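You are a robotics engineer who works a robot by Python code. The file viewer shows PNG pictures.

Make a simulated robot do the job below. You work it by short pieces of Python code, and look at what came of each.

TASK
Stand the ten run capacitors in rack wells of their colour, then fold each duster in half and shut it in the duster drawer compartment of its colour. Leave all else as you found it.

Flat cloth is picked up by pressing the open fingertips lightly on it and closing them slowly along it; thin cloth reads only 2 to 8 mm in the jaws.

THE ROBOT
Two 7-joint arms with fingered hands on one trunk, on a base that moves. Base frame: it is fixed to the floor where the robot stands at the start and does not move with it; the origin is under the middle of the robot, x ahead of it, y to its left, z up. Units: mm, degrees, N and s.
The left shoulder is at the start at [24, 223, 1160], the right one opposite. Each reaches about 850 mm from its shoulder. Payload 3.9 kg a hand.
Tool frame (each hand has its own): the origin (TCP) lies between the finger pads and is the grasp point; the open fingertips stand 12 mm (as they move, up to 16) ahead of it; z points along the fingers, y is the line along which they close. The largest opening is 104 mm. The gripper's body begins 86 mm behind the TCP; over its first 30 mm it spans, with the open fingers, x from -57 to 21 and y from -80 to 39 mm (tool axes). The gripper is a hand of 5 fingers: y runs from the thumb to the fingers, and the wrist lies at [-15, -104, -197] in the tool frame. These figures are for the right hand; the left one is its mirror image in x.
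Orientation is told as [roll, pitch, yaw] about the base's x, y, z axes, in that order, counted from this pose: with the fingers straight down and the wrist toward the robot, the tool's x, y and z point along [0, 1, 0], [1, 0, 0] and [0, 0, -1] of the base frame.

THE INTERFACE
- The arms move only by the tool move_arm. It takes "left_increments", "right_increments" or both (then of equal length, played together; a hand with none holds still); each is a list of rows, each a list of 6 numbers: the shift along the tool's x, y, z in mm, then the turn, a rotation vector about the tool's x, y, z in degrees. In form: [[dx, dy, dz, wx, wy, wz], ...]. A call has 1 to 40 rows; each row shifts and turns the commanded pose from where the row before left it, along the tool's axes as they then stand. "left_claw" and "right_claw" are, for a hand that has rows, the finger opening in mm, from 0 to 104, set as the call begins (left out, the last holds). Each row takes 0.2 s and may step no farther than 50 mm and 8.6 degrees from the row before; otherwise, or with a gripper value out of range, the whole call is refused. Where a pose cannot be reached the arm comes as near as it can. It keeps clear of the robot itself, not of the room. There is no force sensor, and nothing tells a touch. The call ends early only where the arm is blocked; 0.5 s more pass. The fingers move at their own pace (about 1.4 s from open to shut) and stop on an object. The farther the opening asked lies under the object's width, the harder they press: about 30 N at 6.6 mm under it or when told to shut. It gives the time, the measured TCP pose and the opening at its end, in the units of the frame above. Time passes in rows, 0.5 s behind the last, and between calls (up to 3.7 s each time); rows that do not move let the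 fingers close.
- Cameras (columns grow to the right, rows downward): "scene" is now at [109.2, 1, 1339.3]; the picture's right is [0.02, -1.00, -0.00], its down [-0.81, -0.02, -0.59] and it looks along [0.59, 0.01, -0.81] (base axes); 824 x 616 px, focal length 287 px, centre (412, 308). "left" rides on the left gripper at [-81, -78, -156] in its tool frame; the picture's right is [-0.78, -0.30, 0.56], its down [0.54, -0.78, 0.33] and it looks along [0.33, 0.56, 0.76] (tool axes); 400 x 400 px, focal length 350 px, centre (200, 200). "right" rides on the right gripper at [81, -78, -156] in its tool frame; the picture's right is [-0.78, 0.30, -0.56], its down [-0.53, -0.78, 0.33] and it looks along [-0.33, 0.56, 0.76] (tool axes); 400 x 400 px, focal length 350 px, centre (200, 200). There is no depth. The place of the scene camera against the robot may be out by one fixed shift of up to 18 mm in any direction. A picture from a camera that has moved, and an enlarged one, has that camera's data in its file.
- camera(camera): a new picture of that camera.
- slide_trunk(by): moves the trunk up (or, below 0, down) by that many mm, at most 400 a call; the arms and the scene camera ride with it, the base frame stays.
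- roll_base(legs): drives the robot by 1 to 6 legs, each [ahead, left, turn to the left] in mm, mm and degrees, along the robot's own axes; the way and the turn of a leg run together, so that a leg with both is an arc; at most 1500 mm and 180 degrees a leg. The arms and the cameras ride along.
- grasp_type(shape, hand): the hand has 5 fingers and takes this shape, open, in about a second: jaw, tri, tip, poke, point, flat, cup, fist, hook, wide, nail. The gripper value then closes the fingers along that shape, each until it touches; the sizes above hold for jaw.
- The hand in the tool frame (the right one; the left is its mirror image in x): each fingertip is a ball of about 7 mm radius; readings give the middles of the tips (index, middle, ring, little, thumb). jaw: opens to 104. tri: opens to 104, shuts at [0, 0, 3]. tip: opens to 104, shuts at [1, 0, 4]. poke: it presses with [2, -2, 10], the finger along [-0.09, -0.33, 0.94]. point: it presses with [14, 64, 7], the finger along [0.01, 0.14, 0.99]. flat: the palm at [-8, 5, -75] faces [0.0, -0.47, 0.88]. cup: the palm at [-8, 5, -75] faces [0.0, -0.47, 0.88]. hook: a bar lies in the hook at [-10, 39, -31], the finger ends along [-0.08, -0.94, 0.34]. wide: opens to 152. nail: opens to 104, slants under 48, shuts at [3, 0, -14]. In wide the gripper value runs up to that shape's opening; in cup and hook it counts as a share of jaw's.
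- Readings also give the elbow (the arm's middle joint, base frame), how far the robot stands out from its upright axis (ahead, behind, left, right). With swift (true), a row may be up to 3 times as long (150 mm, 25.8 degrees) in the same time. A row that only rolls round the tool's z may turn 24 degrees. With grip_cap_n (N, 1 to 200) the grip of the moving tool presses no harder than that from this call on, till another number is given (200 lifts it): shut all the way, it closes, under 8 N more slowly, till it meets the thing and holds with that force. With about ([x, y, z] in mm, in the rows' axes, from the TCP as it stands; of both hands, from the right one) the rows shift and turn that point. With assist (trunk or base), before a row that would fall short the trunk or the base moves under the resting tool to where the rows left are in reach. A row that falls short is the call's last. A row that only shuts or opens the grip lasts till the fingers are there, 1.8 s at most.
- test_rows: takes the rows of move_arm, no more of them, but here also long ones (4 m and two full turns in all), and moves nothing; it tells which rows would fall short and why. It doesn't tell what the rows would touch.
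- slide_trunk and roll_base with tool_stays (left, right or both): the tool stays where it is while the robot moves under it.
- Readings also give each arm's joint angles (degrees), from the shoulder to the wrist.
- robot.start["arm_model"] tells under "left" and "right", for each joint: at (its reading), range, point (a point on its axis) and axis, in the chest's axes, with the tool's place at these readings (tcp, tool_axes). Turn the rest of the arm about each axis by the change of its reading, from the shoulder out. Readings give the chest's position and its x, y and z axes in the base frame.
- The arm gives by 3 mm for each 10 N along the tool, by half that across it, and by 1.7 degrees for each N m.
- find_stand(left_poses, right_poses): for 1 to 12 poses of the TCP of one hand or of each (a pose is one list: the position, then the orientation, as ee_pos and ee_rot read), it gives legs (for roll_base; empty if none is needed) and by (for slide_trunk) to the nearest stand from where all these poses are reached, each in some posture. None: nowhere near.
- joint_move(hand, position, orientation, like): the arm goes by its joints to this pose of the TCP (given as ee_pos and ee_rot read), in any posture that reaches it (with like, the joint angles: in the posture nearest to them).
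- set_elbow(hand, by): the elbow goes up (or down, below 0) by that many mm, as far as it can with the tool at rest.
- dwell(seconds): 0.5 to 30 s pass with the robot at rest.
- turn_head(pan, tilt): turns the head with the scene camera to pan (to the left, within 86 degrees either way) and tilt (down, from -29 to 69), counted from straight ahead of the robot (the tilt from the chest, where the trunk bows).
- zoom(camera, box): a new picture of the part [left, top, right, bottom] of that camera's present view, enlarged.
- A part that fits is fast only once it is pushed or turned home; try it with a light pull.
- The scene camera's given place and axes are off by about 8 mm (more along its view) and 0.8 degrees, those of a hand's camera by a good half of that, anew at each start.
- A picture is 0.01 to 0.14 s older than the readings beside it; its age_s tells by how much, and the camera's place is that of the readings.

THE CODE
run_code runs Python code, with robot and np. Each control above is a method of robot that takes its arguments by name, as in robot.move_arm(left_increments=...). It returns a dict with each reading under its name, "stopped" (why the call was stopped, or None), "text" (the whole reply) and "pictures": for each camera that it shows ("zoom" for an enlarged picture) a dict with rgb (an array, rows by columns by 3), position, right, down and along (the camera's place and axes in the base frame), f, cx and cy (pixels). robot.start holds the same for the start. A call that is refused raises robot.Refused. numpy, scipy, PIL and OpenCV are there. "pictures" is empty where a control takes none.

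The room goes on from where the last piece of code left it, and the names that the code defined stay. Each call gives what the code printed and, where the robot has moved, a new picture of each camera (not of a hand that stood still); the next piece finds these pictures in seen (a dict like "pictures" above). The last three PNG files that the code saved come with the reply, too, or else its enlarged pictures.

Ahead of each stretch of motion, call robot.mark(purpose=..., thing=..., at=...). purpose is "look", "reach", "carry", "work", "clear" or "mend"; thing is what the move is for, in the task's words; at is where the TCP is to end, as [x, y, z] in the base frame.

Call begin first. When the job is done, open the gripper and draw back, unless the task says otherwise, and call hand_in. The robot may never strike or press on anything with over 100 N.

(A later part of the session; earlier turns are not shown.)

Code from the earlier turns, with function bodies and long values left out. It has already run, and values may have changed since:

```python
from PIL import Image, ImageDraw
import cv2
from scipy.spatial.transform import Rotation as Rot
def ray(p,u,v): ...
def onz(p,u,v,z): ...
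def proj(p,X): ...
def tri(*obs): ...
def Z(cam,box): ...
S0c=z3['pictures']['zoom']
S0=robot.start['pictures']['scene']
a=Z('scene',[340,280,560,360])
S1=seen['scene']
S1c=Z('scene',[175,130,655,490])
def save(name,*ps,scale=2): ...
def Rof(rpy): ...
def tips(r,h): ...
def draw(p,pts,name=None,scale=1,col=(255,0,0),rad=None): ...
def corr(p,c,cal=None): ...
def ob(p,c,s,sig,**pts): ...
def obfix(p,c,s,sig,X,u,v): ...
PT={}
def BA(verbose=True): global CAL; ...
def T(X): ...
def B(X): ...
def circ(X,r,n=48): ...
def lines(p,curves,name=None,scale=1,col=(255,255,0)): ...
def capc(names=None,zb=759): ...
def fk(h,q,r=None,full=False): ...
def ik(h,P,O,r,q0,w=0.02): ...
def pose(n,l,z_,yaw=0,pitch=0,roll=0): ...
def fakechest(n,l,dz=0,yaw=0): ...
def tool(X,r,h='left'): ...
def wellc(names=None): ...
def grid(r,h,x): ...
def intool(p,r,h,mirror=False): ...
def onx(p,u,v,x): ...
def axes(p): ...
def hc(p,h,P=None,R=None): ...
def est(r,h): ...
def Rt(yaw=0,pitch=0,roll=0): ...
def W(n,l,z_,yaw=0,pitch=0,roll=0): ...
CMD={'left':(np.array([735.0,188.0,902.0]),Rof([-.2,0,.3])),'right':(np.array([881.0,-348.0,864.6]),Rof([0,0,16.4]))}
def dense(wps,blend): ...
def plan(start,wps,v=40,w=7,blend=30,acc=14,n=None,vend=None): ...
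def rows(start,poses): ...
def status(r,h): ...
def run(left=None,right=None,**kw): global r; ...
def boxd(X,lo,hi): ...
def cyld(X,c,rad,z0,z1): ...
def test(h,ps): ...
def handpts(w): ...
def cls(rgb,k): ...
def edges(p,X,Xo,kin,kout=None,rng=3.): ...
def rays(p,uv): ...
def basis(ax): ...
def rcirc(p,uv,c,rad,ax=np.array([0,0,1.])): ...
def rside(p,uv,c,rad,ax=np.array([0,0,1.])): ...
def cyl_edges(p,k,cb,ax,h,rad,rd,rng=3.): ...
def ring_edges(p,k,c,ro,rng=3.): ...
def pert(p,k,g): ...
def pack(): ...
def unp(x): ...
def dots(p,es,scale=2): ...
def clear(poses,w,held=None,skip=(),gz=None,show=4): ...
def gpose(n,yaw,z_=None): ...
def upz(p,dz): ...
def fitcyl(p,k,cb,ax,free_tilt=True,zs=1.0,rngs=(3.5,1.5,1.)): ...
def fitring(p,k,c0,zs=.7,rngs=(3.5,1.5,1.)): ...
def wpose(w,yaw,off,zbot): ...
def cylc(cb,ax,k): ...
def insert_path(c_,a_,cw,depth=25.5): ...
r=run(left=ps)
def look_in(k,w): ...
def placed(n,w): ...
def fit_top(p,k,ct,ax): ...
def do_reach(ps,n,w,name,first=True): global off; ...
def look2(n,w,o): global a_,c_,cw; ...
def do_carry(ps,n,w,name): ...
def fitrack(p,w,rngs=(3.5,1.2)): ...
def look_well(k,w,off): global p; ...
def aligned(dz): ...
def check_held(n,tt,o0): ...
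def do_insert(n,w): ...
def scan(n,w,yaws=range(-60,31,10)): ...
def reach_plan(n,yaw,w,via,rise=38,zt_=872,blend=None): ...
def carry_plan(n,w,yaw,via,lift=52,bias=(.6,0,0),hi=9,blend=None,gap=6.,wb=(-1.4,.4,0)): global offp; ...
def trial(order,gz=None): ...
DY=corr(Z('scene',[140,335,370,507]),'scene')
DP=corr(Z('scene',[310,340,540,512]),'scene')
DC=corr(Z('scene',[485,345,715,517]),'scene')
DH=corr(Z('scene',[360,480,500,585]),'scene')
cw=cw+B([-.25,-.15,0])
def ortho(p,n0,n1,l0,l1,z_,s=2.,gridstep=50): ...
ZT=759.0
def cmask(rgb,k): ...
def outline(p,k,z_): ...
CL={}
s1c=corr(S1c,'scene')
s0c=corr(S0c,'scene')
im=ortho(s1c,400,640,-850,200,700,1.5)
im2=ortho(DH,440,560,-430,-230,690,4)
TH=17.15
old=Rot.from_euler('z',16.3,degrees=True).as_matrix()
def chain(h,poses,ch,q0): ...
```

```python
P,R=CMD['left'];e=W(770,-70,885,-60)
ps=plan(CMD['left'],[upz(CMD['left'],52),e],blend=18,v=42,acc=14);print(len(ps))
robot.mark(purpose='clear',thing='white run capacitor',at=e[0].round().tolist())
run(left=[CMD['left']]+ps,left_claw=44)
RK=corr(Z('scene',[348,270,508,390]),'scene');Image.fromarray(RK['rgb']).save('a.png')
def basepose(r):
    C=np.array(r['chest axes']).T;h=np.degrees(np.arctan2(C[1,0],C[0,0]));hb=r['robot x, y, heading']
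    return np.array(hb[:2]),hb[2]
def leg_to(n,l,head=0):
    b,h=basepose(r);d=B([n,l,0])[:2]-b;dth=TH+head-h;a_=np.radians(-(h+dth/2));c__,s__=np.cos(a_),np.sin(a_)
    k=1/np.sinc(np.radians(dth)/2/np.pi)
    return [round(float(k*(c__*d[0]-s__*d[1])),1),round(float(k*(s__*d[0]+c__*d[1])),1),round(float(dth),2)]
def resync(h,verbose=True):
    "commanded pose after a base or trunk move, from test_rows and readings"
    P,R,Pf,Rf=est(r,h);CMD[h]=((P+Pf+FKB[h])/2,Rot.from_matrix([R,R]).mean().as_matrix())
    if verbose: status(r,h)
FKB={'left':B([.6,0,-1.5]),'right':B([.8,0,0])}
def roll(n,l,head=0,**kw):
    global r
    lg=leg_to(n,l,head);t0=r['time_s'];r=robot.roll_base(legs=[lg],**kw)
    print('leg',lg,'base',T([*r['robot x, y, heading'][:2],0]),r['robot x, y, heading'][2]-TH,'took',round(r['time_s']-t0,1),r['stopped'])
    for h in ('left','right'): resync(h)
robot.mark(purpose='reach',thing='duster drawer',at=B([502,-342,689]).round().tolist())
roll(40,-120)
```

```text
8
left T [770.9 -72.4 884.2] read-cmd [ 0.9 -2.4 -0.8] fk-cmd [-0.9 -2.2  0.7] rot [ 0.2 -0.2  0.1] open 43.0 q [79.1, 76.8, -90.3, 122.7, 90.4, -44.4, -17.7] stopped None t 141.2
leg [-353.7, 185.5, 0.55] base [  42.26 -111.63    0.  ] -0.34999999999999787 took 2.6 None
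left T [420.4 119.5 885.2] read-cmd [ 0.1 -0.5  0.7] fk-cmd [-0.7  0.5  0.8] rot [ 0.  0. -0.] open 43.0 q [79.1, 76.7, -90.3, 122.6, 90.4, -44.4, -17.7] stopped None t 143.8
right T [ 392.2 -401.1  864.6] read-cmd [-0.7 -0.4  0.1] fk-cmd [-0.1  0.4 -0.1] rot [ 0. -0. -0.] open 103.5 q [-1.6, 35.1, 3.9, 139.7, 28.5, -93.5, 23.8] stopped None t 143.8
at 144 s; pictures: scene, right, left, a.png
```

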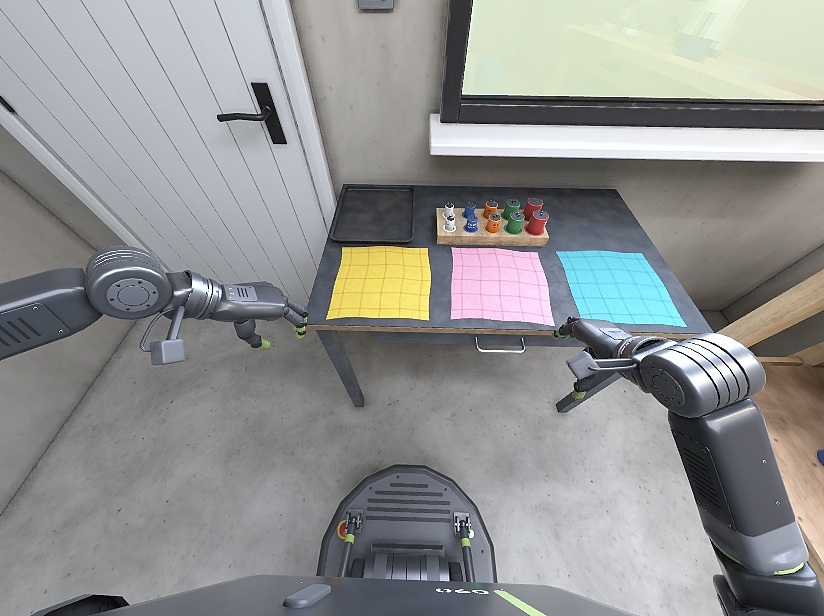

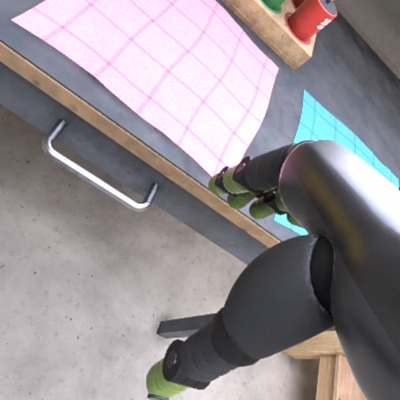

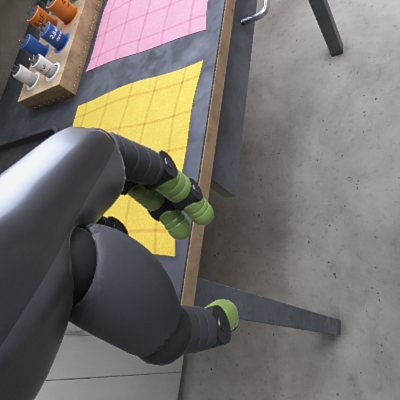

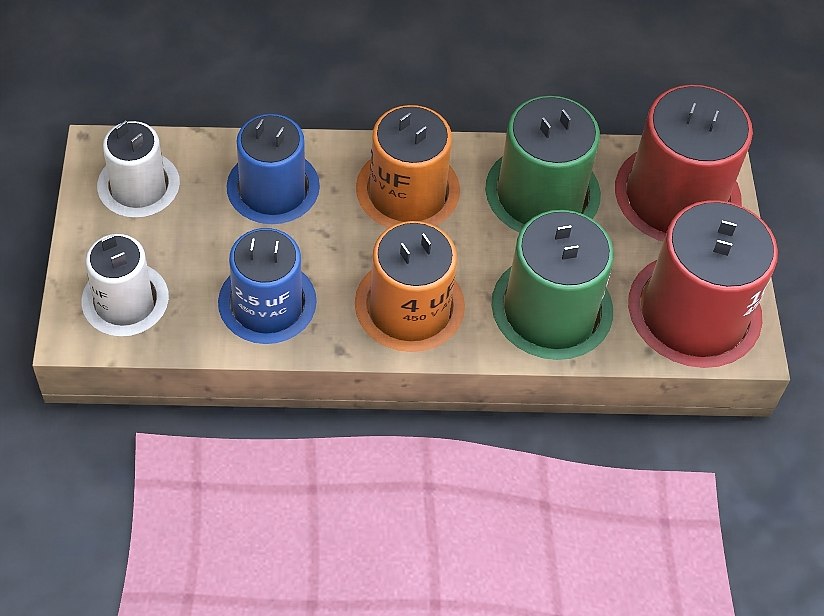

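```python
Sh=corr(Z('scene',[440,300,560,390]),'scene');Rh=hc(Z('right',[20,70,200,250]),'right',*CMD['right'])
def seg(a,b): return B(np.linspace(a,b,10))
cs=[seg([502.4,-290,689],[502.4,-395,689]),seg([502.4,-282.6,689],[540,-282.6,689]),seg([502.4,-402.6,689],[540,-402.6,689]),seg([526.3,-200,759],[526.3,-500,759]),seg([526.3,-200,739],[526.3,-500,739]),seg([540,-200,650],[540,-500,650])]
lines(Sh,cs,'a.png',1.3,(255,0,0));lines(Rh,cs,'b.png',2,(255,0,0))
```

```text
at 144 s; pictures: a.png, b.png
```

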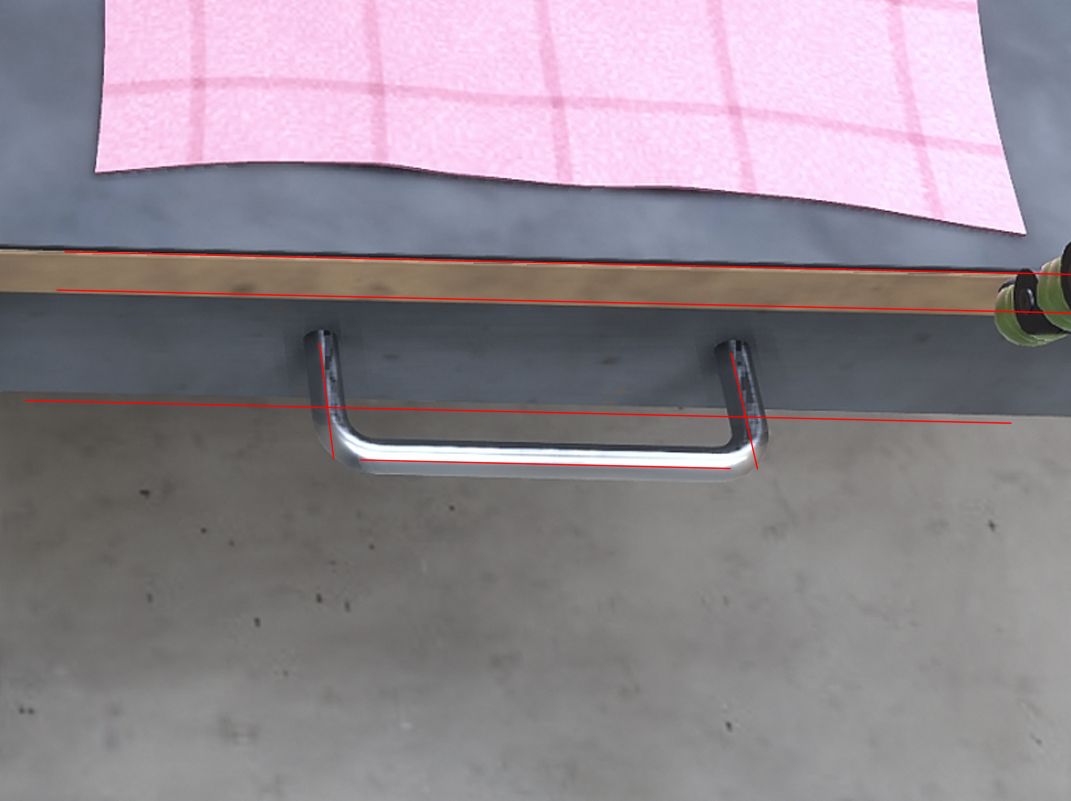

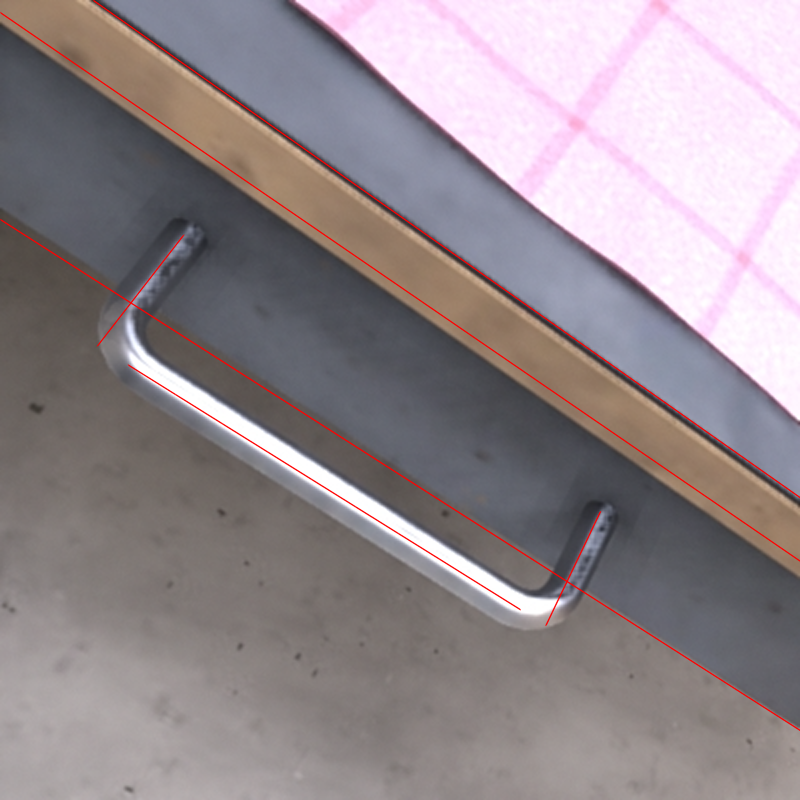

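```python
BAR=np.array([503.3,-330,689.5]);Rb=Rt(0,-46)
def barpose(pull=0,back=0): return (B(BAR-[pull,0,0])+Rb[:,2]*(6-back),Rb)
def boxclear(poses,w,h,boxes):
    S=handpts(w).copy()
    if h=='right': S[:,0]*=-1
    out={}
    for n,(lo,hi) in boxes.items():
        d=[(boxd(T(P+S[:,:3]@R.T),lo,hi)-S[:,3]) for P,R in poses];i=int(np.argmin([x.min() for x in d]));out[n]=(round(float(d[i].min()),1),i,int(d[i].argmin()))
    return out
TOP=([526,-835,736],[1140,150,759])
ps=plan(CMD['right'],[barpose(0,75),barpose()],blend=35,v=38,w=7.5,acc=12,vend=7)
print(len(ps),boxclear(ps,36,'right',dict(top=TOP,front=([541,-672,652],[560,-12,735]))));test('right',ps)
robot.mark(purpose='reach',thing='duster drawer',at=barpose()[0].round().tolist())
run(right=ps,right_claw=36);print(r['right_fingertips'])
Rh=hc(Z('right',[80,140,340,400]),'right',*CMD['right']);lines(Rh,cs,'b.png',2,(255,0,0))
Image.fromarray(Z('scene',[440,290,590,400])['rgb']).save('a.png')
```

```text
13 {'top': (2.9, 12, 16), 'front': (6.5, 12, 19)}
every row is in reach
right fingertips at the last pose, as now bent (base frame): [[621.0, -148.0, 725.0], [628.0, -164.0, 725.0], [630.0, -181.0, 728.0], [620.0, -200.0, 740.0], [545.0, -178.0, 642.0]]
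right T [ 504.3 -330.3  685.8] read-cmd [-3.3 -0.3  0.5] fk-cmd [-4.6 -0.4  0.5] rot [ 0.1 -0.9 -0.3] open 35.2 q [-11.7, -1.3, 2.5, 90.3, -19.5, 8.4, 18.3] stopped None t 146.8
[[6.1, 25.7, 3.6], [-10.8, 21.3, 3.9], [-27.2, 26.0, -0.2], [-43.0, 28.2, -12.2], [0.4, -25.9, 3.0]]
at 147 s; pictures: scene, right, b.png, a.png
```

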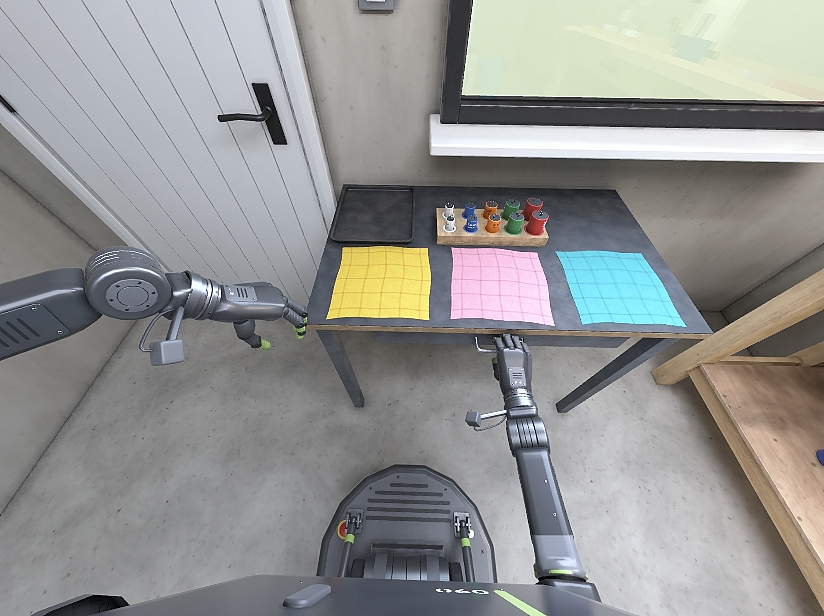

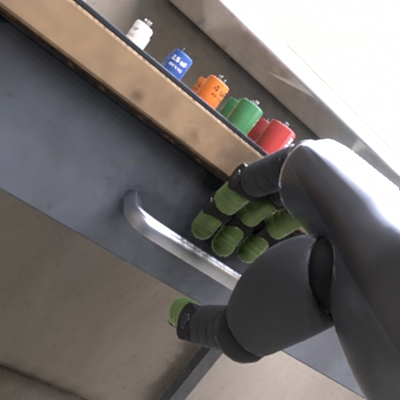

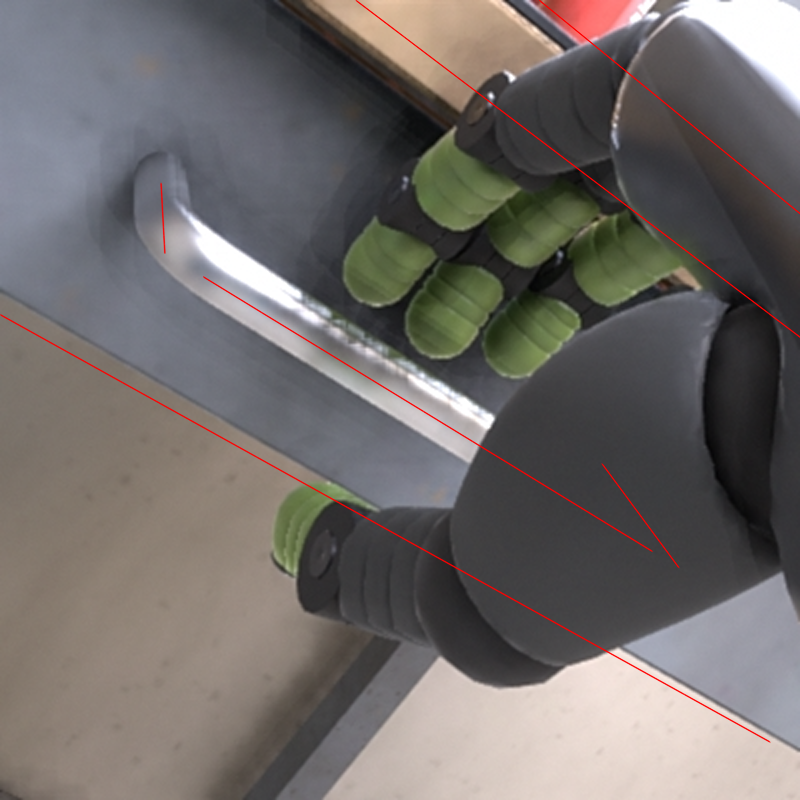

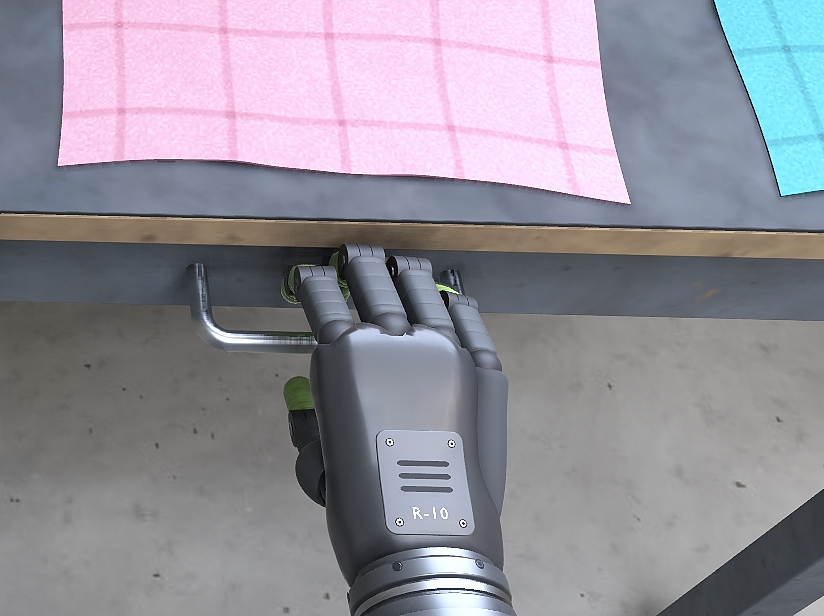

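```python
p0=barpose(3)
ps=[p0,p0,p0]+plan(p0,[barpose(203)],v=25,acc=6);print(len(ps))
robot.mark(purpose='work',thing='duster drawer',at=barpose(203)[0].round().tolist())
run(right=ps,right_claw=0,grip_cap_n=25);print(r['right_fingertips'])
Sd=corr(Z('scene',[340,290,680,480]),'scene');Image.fromarray(Sd['rgb']).save('a.png')
```

```text
15
right T [ 303.9 -329.   685.2] read-cmd [-0.7  1.  -0.1] fk-cmd [-1.4  0.8 -0.6] rot [-0.7 -0.5 -0. ] open 5.0 q [-43.5, -1.2, 2.3, 105.1, -7.0, 24.5, 6.2] stopped None t 150.2
[[4.9, 9.5, 4.1], [-9.7, 10.9, 4.9], [-28.0, 13.4, 0.9], [-43.3, 9.1, -12.6], [0.8, -4.2, 1.6]]
at 150 s; pictures: scene, right, a.png
```

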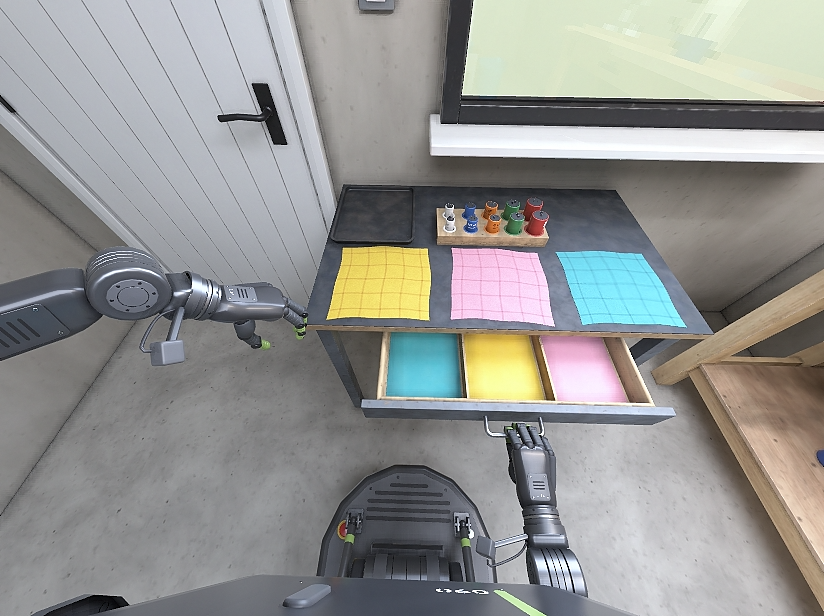

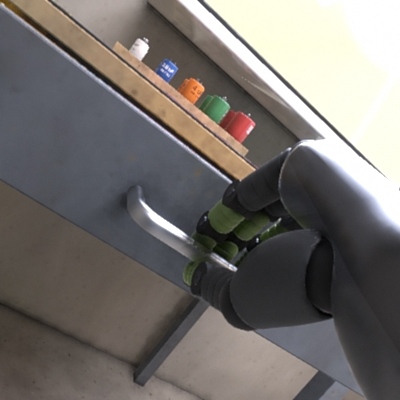

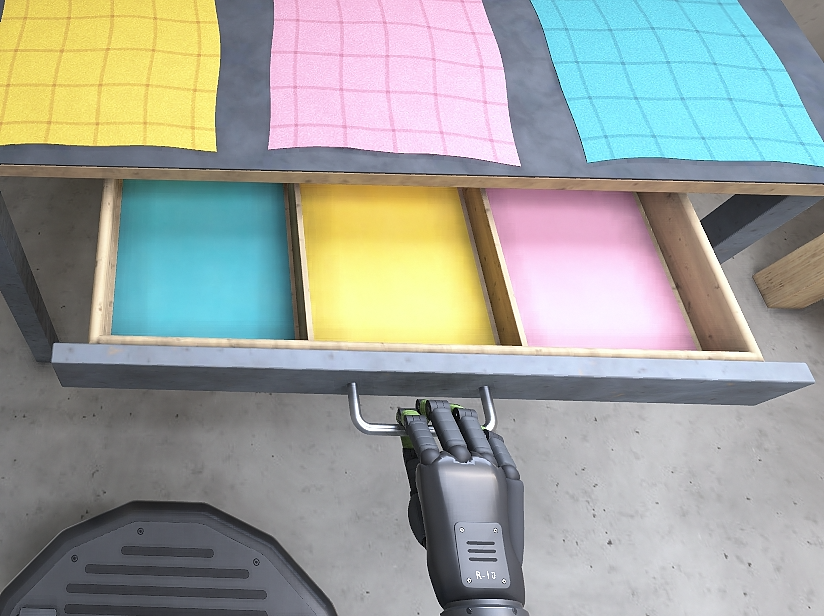

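```python
ps=plan(CMD['right'],[barpose(273)],v=12,acc=5);print(len(ps))
run(right=ps,grip_cap_n=7);print(r['right_fingertips'])
Sd=corr(Z('scene',[340,290,720,520]),'scene');Image.fromarray(Sd['rgb']).save('a.png')
Image.fromarray(Z('left',[150,0,400,250])['rgb']).resize((800,800)).save('b.png')
```

```text
8
right T [ 234.7 -329.8  685.2] read-cmd [ 0.1  0.2 -0.1] fk-cmd [-1.1  0.2  0.7] rot [-0.3 -0.3 -0. ] open 5.0 q [-52.9, -0.2, 1.5, 104.9, -2.6, 34.1, 2.9] stopped None t 152.2
[[6.3, 10.6, 4.3], [-11.2, 11.9, 4.6], [-27.3, 13.9, 0.1], [-42.0, 9.3, -12.4], [0.4, -6.1, 2.5]]
at 152 s; pictures: scene, right, a.png, b.png
```

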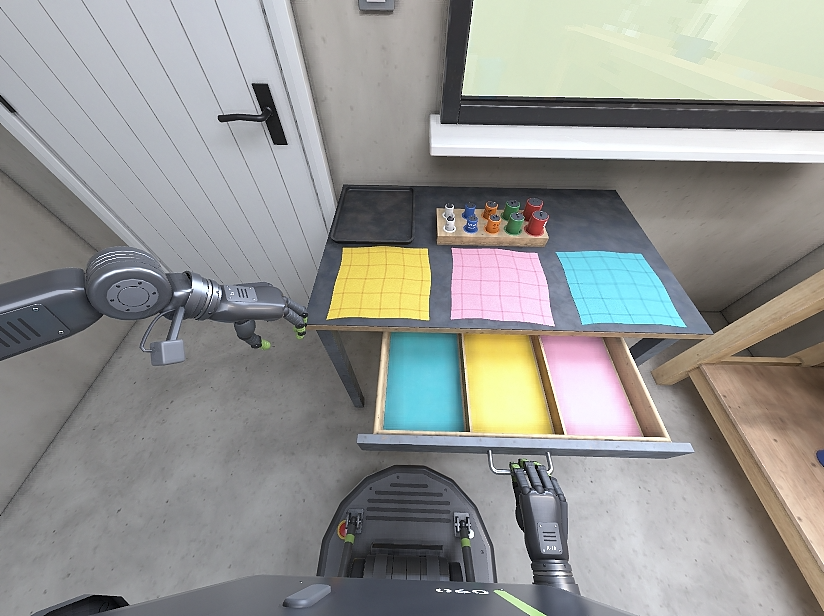

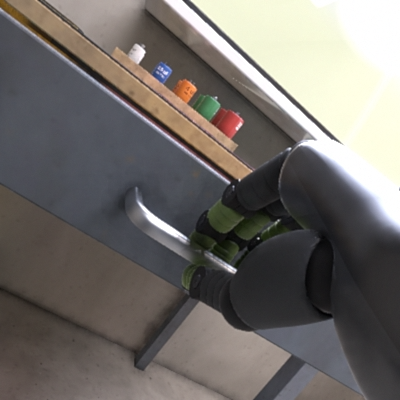

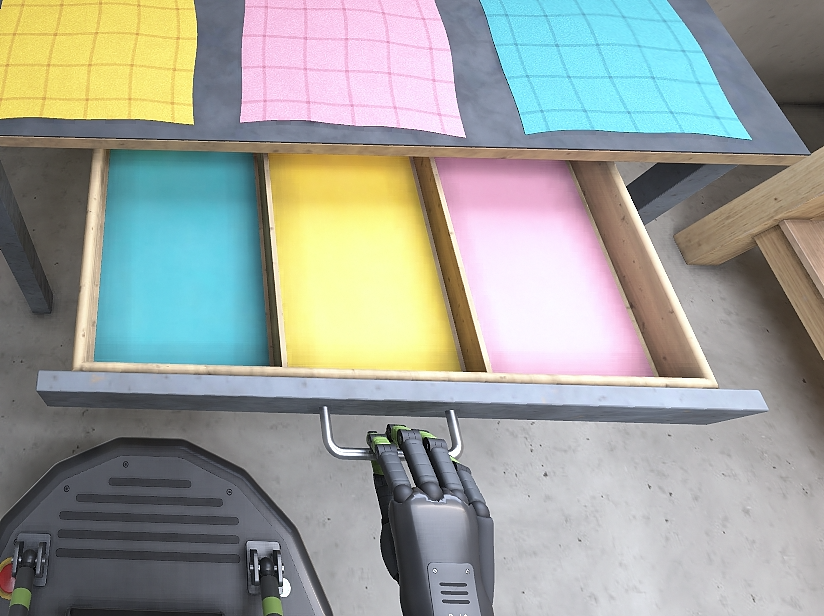

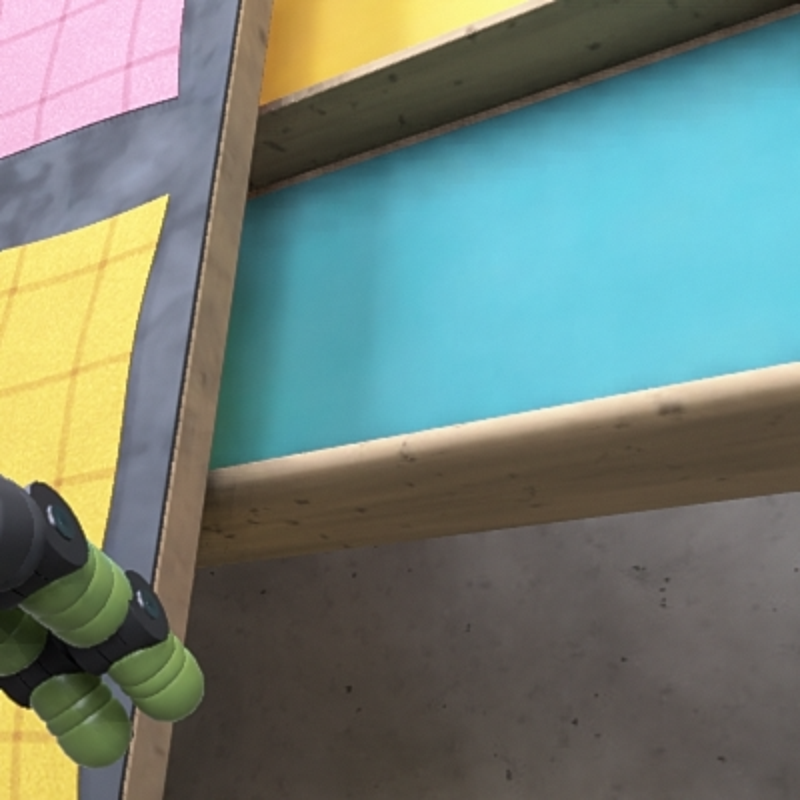

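```python
pull=273
for step in (20,20,20):
    pull+=step
    run(right=plan(CMD['right'],[barpose(pull)],v=8,acc=5));lag=T(np.array(r['right_ee_pos'])-CMD['right'][0])[0];print(pull,lag,r['right_fingertips'])
    if lag>3 or r['stopped']: break
Sd=corr(Z('scene',[330,300,740,560]),'scene');Image.fromarray(Sd['rgb']).save('a.png')
Ld=hc(Z('left',[150,0,400,250]),'left',*CMD['left']);Image.fromarray(Ld['rgb']).resize((800,800)).save('b.png')
```

```text
right T [ 213.9 -329.9  685.5] read-cmd [-0.7  0.1  0.2] fk-cmd [-1.6 -0.3  0.6] rot [-0.3 -0.3 -0. ] open 4.7 q [-55.4, -0.2, 1.6, 104.3, -2.5, 37.2, 2.8] stopped None t 153.2
293 -0.668622832000107 [[6.3, 10.6, 4.3], [-11.2, 11.9, 4.6], [-27.3, 13.9, 0.1], [-43.0, 8.5, -12.7], [0.4, -6.1, 2.5]]
right T [ 199.4 -330.8  685. ] read-cmd [ 4.8 -0.8 -0.3] fk-cmd [ 2.7 -1.1  1.6] rot [-0.1 -0.3  0.1] open 4.2 q [-57.2, -0.2, 1.7, 103.5, -2.4, 40.0, 2.8] stopped None t 154.4
313 4.802740497126379 [[7.7, 13.2, 4.2], [-11.6, 13.4, 5.2], [-28.2, 15.2, 0.5], [-42.8, 7.0, -13.2], [0.3, -5.1, 2.0]]
at 154 s; pictures: scene, right, a.png, b.png
```

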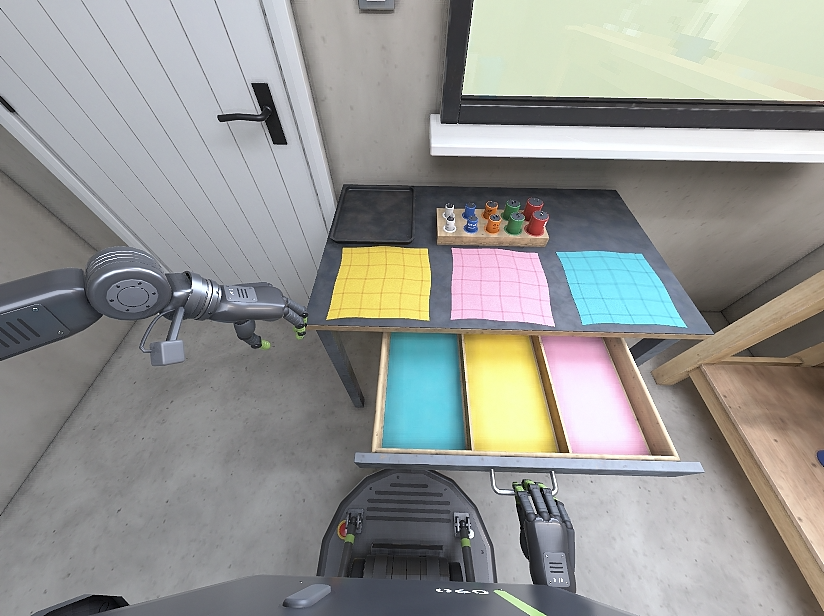

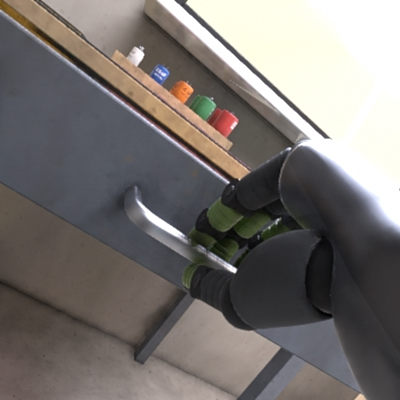

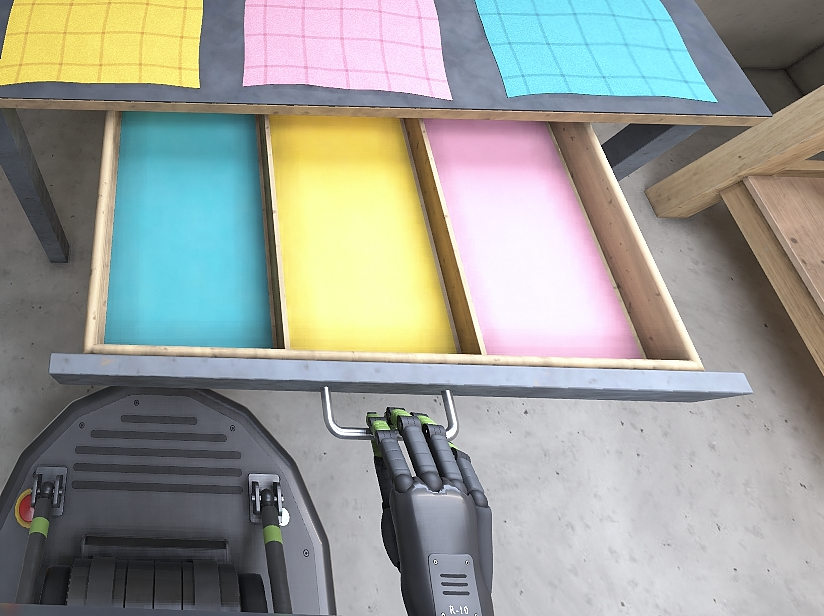

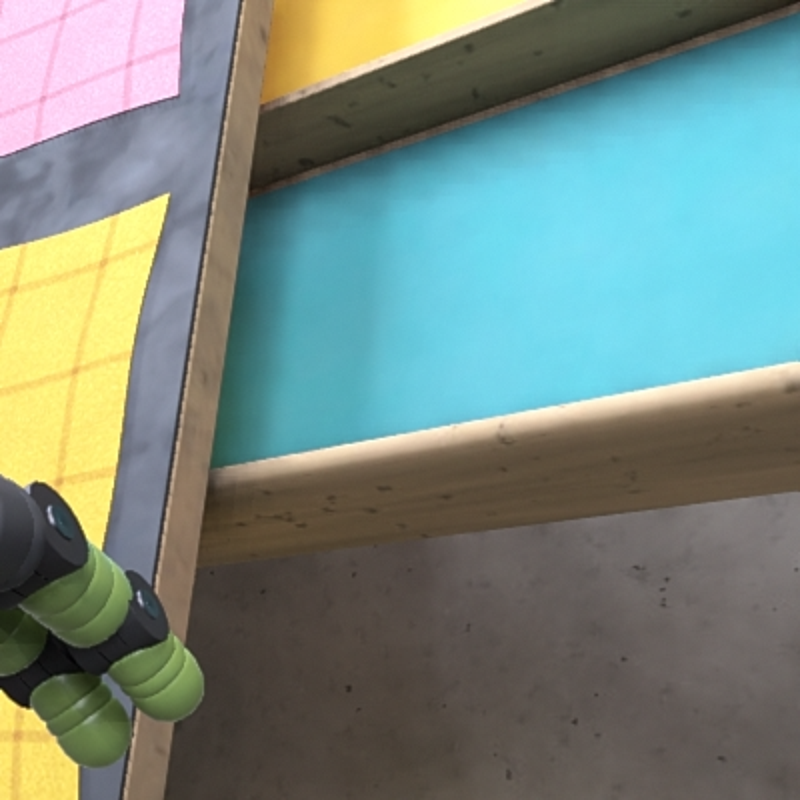

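```python
def lz(p,u,v):
    o,d=ray(p,u,v);o,d=T(o),T(d);return o[1:],d[1:]
def meet(a,b):
    t=np.linalg.solve(np.array([a[1],-b[1]]).T,b[0]-a[0]);return a[0]+a[1]*t[0]
def lat(p,u,v,z_):
    o,d=lz(p,u,v);return round(o[0]+d[0]*(z_-o[1])/d[1],1)
print('mat edge',meet(lz(Sd,258,115),lz(Ld,125,98)),meet(lz(Sd,272,348),lz(Ld,399,6)))
print('div top right edge',meet(lz(Sd,270,116),lz(Ld,130,52)),meet(lz(Sd,290,349),lz(Ld,268,0)))
print('wall top inner',meet(lz(Sd,115,113),lz(Ld,106,234.5)),meet(lz(Sd,97,345),lz(Ld,399,181.5)))
Image.fromarray(np.vstack([ortho(Sd,200,600,-700,0,664,1.5),ortho(Sd,200,600,-700,0,728,1.5)])).save('a.png')
Image.fromarray(Z('scene',[445,325,545,470])['rgb']).save('b.png')
Image.fromarray(Z('scene',[345,420,445,495])['rgb']).save('c.png')
```

```text
mat edge [-242.01  664.33] [-235.71  668.91]
div top right edge [-249.44  707.4 ] [-247.05  707.41]
wall top inner [-53.3  721.47] [-54.66 717.69]
at 154 s; pictures: a.png, b.png, c.png
```

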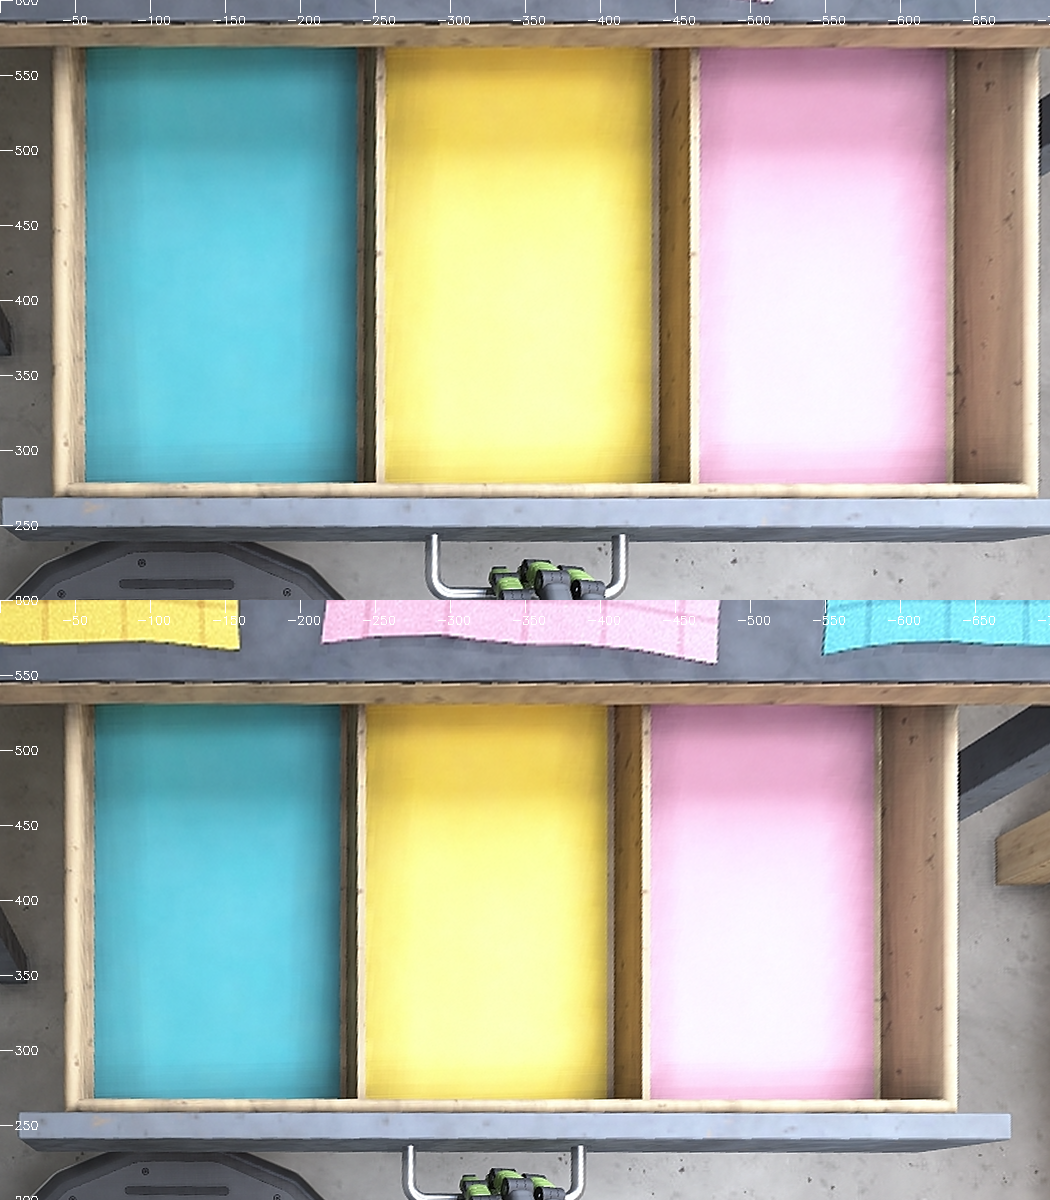

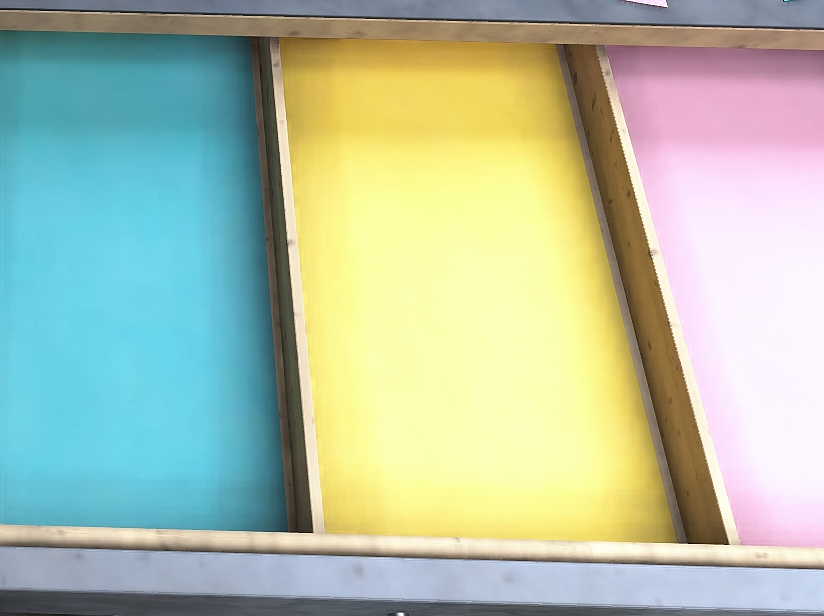

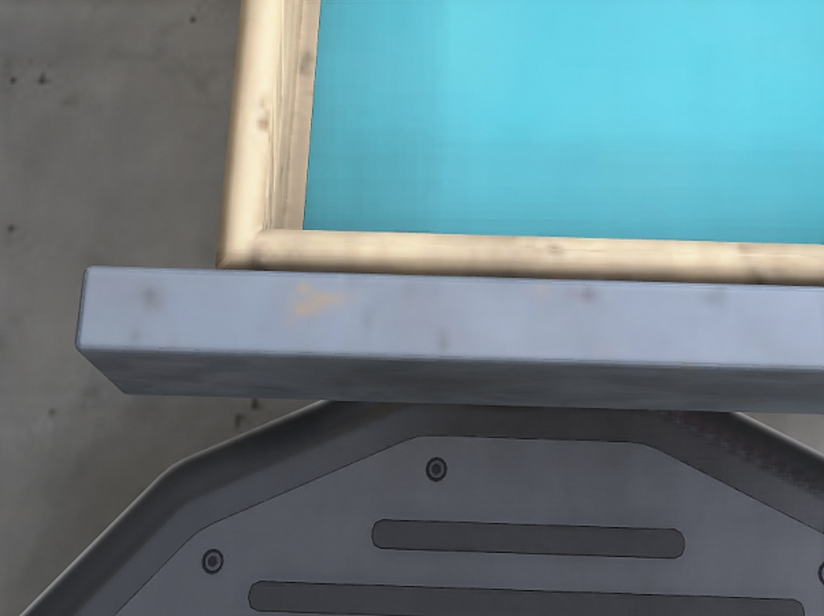

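```python
ZF=664.
def rel(nb,lb,n,l,z_,yaw,pitch=0): return W(n,l,z_,yaw,pitch)
for name,nb,lb,l,ns,z_ in [('pinchY',205,20,-32,(578,742),770),('liftY',205,20,-32,(578,742),890),('backY',40,-270,-230,(302,464),890),('layY',40,-270,-390,(302,464),682),('pinchC',205,-540,-652,(578,742),770)]:
    print(name)
    chain('left',[W(ns[0],l,z_,-90)],fakechest(nb,lb),[70,40,-80,100,90,-60,-40]);chain('right',[W(ns[1],l,z_,85)],fakechest(nb,lb),[60,20,-50,50,90,-70,-60])
print(T([*r['robot x, y, heading'][:2],0]))
P,R=CMD['right']
pr=plan(CMD['right'],[(P+B([-22,0,40]),R),W(235,-325,815,15,-25),W(578,-164,835,85)],blend=[20,80],v=40,w=7.5)
pl=plan(CMD['left'],[W(415,-164,835,-90)],n=len(pr))
print(len(pr),boxclear(pr,36,'right',dict(top=TOP,front=([241,-672,652],[269,-12,733]))))
t=robot.test_rows(left_increments=rows(CMD['left'],pl),right_increments=rows(CMD['right'],pr));print(t['text'])
```

```text
pinchY
   [578. -32. 770.] [ 60.  24. -84.  98.  72. -51. -21.] err 0.0 elbow [300. 337. 995.] wrist [401.  52. 967.]
   [742. -32. 770.] [ 56.  19. -57.  64.  82. -67. -57.] err 0.0 elbow [ 297. -316.  980.] wrist [ 555. -157.  967.]
liftY
   [578. -32. 890.] [ 73.  25. -80. 107.  81. -60. -12.] err 0.0 elbow [ 326.  345. 1058.] wrist [ 401.   52. 1087.]
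   [742. -32. 890.] [ 65.  23. -55.  74.  84. -77. -45.] err 0.0 elbow [ 317. -334. 1025.] wrist [ 555. -157. 1087.]
backY
   [ 302. -230.  890.] [ 65.  45. -78. 136.  73. -61.  -3.] err 0.0 elbow [ 257.  443. 1050.] wrist [ 290.  144. 1087.]
   [ 464. -230.  890.] [ 58.  19. -57.  99.  71. -77. -20.] err 0.0 elbow [ 302. -315.  987.] wrist [ 442.  -65. 1087.]
layY
   [ 302. -390.  682.] [ 41.  14. -86.  98.  45. -51.  -9.] err 0.0 elbow [239. 282. 905.] wrist [290. -16. 879.]
   [ 464. -390.  682.] [ 37.  36. -57.  85.  79. -58. -57.] err 0.0 elbow [ 203. -401.  938.] wrist [ 442. -225.  879.]
pinchC
   [ 578. -652.  770.] [ 61.  14. -85.  91.  69. -52. -17.] err 0.0 elbow [314. 282. 990.] wrist [401.  -8. 967.]
   [ 742. -652.  770.] [ 55.  26. -54.  66.  85. -70. -62.] err 0.0 elbow [ 284. -351.  982.] wrist [ 555. -217.  967.]
[  42.26 -111.63    0.  ]
17 {'top': (62.9, 13, 31), 'front': (24.8, 0, 9)}
right hand would fall short: row 6, 7, 8, 9, 14, 15, 17 (row 6: joint 4 at its end (1 is at the shoulder); short by 19.0 mm and 3.0 degrees; another posture of the arm reaches the last pose; with assist the robot looks for a place from which the rows are in reach)
left fingertips at the last pose, as now bent (base frame): [[445.0, -65.0, 831.0], [461.0, -60.0, 832.0], [466.0, -21.0, 892.0], [477.0, -17.0, 898.0], [435.0, -6.0, 833.0]]
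right fingertips at the last pose, as now bent (base frame): [[591.0, 24.0, 831.0], [608.0, 29.0, 831.0], [625.0, 33.0, 835.0], [641.0, 28.0, 849.0], [602.0, 8.0, 834.0]]
at 154 s; pictures: scene
```

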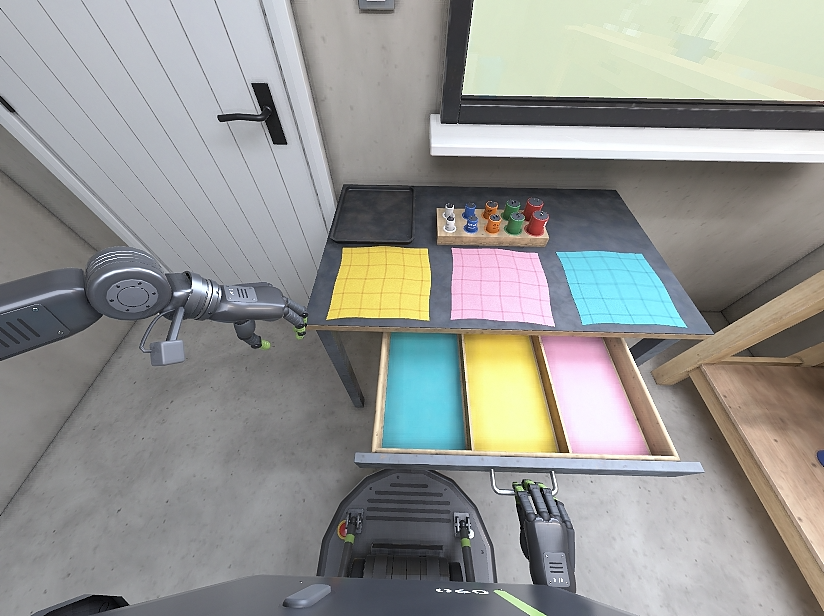

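```python
pr=plan(CMD['right'],[(P+B([-20,0,40]),R),W(215,-328,785,0,-46),W(390,-310,805,25,-22),W(578,-164,835,85)],blend=[20,40,90],v=42,w=7.5)
pl=plan(CMD['left'],[W(412,-164,835,-88)],n=len(pr))
print(len(pr),boxclear(pr,36,'right',dict(top=TOP,front=([241,-672,652],[269,-12,733]))))
t=robot.test_rows(left_increments=rows(CMD['left'],pl),right_increments=rows(CMD['right'],pr));print(t['text'])
t=robot.test_rows(right_increments=rows(CMD['right'],pr));print(t['text'])
```

```text
19 {'top': (55.8, 14, 31), 'front': (24.2, 0, 9)}
every row is in reach
left fingertips at the last pose, as now bent (base frame): [[443.0, -66.0, 831.0], [459.0, -61.0, 832.0], [462.0, -21.0, 892.0], [473.0, -16.0, 898.0], [431.0, -8.0, 833.0]]
right fingertips at the last pose, as now bent (base frame): [[591.0, 24.0, 831.0], [608.0, 29.0, 831.0], [625.0, 33.0, 835.0], [641.0, 29.0, 849.0], [602.0, 8.0, 834.0]]
every row is in reach
right fingertips at the last pose, as now bent (base frame): [[591.0, 24.0, 831.0], [608.0, 29.0, 831.0], [625.0, 33.0, 835.0], [641.0, 29.0, 849.0], [602.0, 8.0, 834.0]]
at 154 s; pictures: scene
```

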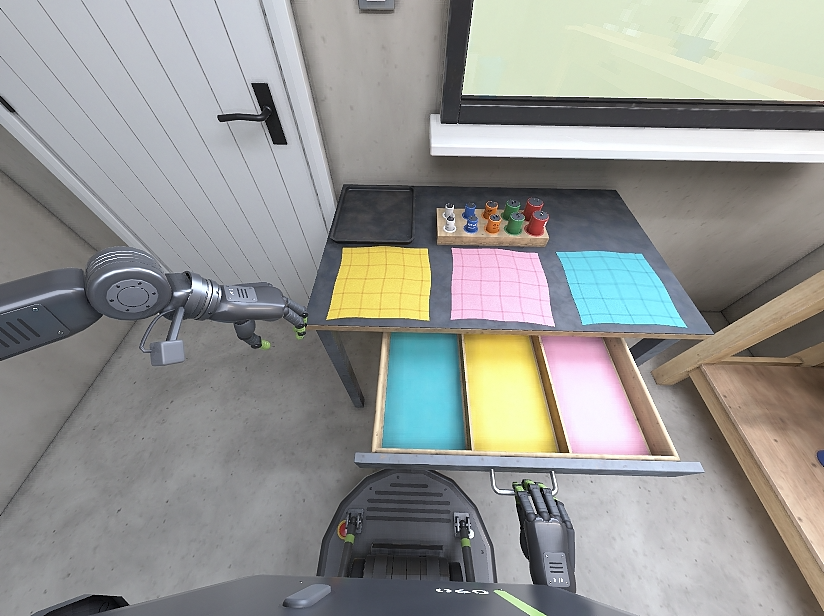

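```python
robot.mark(purpose='reach',thing='yellow duster',at=B([578,-32,770]).round().tolist())
r=robot.grasp_type(shape='jaw',hand='left')
run(left=[CMD['left']]+pl,right=[CMD['right']]+pr,left_claw=50,right_claw=40,grip_cap_n=30)
print(r['left_elbow'],r['right_elbow'],r['stands out'])
```

```text
left T [ 410.2 -164.3  836.3] read-cmd [-1.8 -0.3  1.3] fk-cmd [-1.8  0.4  2.2] rot [-0.1 -0.1  0.2] open 49.7 q [76.1, 26.8, -93.5, 106.7, 77.3, -46.9, -8.5] stopped None t 161.8
right T [ 578.4 -164.3  834.4] read-cmd [ 0.4 -0.3 -0.6] fk-cmd [-0.2 -0.3  0.7] rot [0.2 0.1 0.1] open 39.1 q [59.8, 20.4, -54.1, 70.6, 81.0, -73.7, -50.0] stopped None t 161.8
[273.0, 328.8, 1070.9] [447.6, -323.3, 1000.0] [601.0, 380.0, 413.0, 403.0]
at 162 s; pictures: scene, right, left
```

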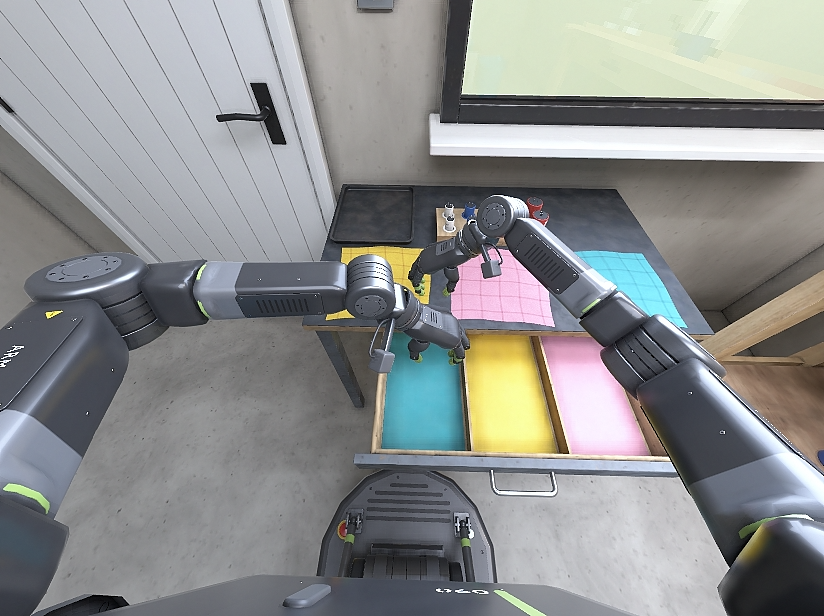

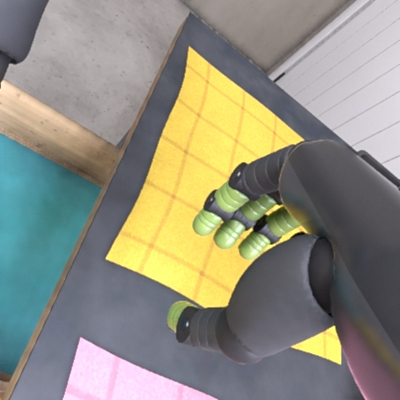

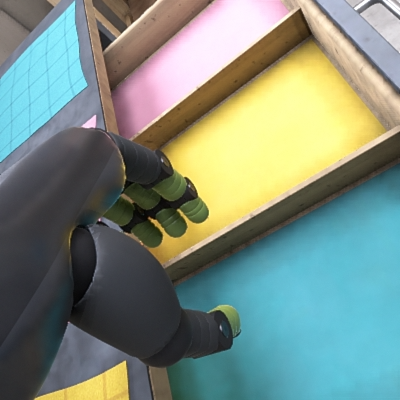

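```python
def drawer_lines(zf=664,zd=707,zw=720):
    cs=[]
    for l,zt_ in ((-52,zw),(-242,zd),(-247,zd),(-438,zd),(-443,zd),(-633,zw)):
        cs+=[seg([269,l,zf],[570,l,zf]),seg([269,l,zt_],[570,l,zt_]),seg([269,l,zf],[269,l,zt_])]
    return cs+[seg([269,-52,zf],[269,-633,zf]),seg([269,-52,zw],[269,-633,zw]),seg([526,150,759],[526,-830,759])]
lines(hc(seen['left'],'left',*CMD['left']),drawer_lines(),'a.png',2.5,(255,0,0))
CL['c']=outline(corr(S0,'scene') if False else DC,'c',ZT+2)
def midline(X):
    f=lambda n:(X[np.abs(X[:,0]-n)<3,1].max()+X[np.abs(X[:,0]-n)<3,1].min())/2
    lc=f(670);m=np.abs(X[:,1]-lc)<4;return X[m,0].min(),X[m,0].max(),[round(f(n),1) for n in (580,670,742)]
for k in 'ypc': print(k,midline(CL[k][0]))
pr_=hc(seen['right'],'right',*CMD['right']);lines(pr_,[B(np.c_[CL[k][0],0*CL[k][0][:,0]+ZT+2]) for k in 'yp'],'b.png',2.5,(255,0,0))
```

```text
y (np.float64(548.6566275829247), np.float64(802.0455751874607), [np.float64(-33.8), np.float64(-37.0), np.float64(-36.4)])
p (np.float64(548.0143275658543), np.float64(802.1570227325102), [np.float64(-337.3), np.float64(-346.9), np.float64(-351.0)])
c (np.float64(548.1154596097306), np.float64(801.5827986625552), [np.float64(-652.4), np.float64(-657.3), np.float64(-660.8)])
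at 162 s; pictures: a.png, b.png
```

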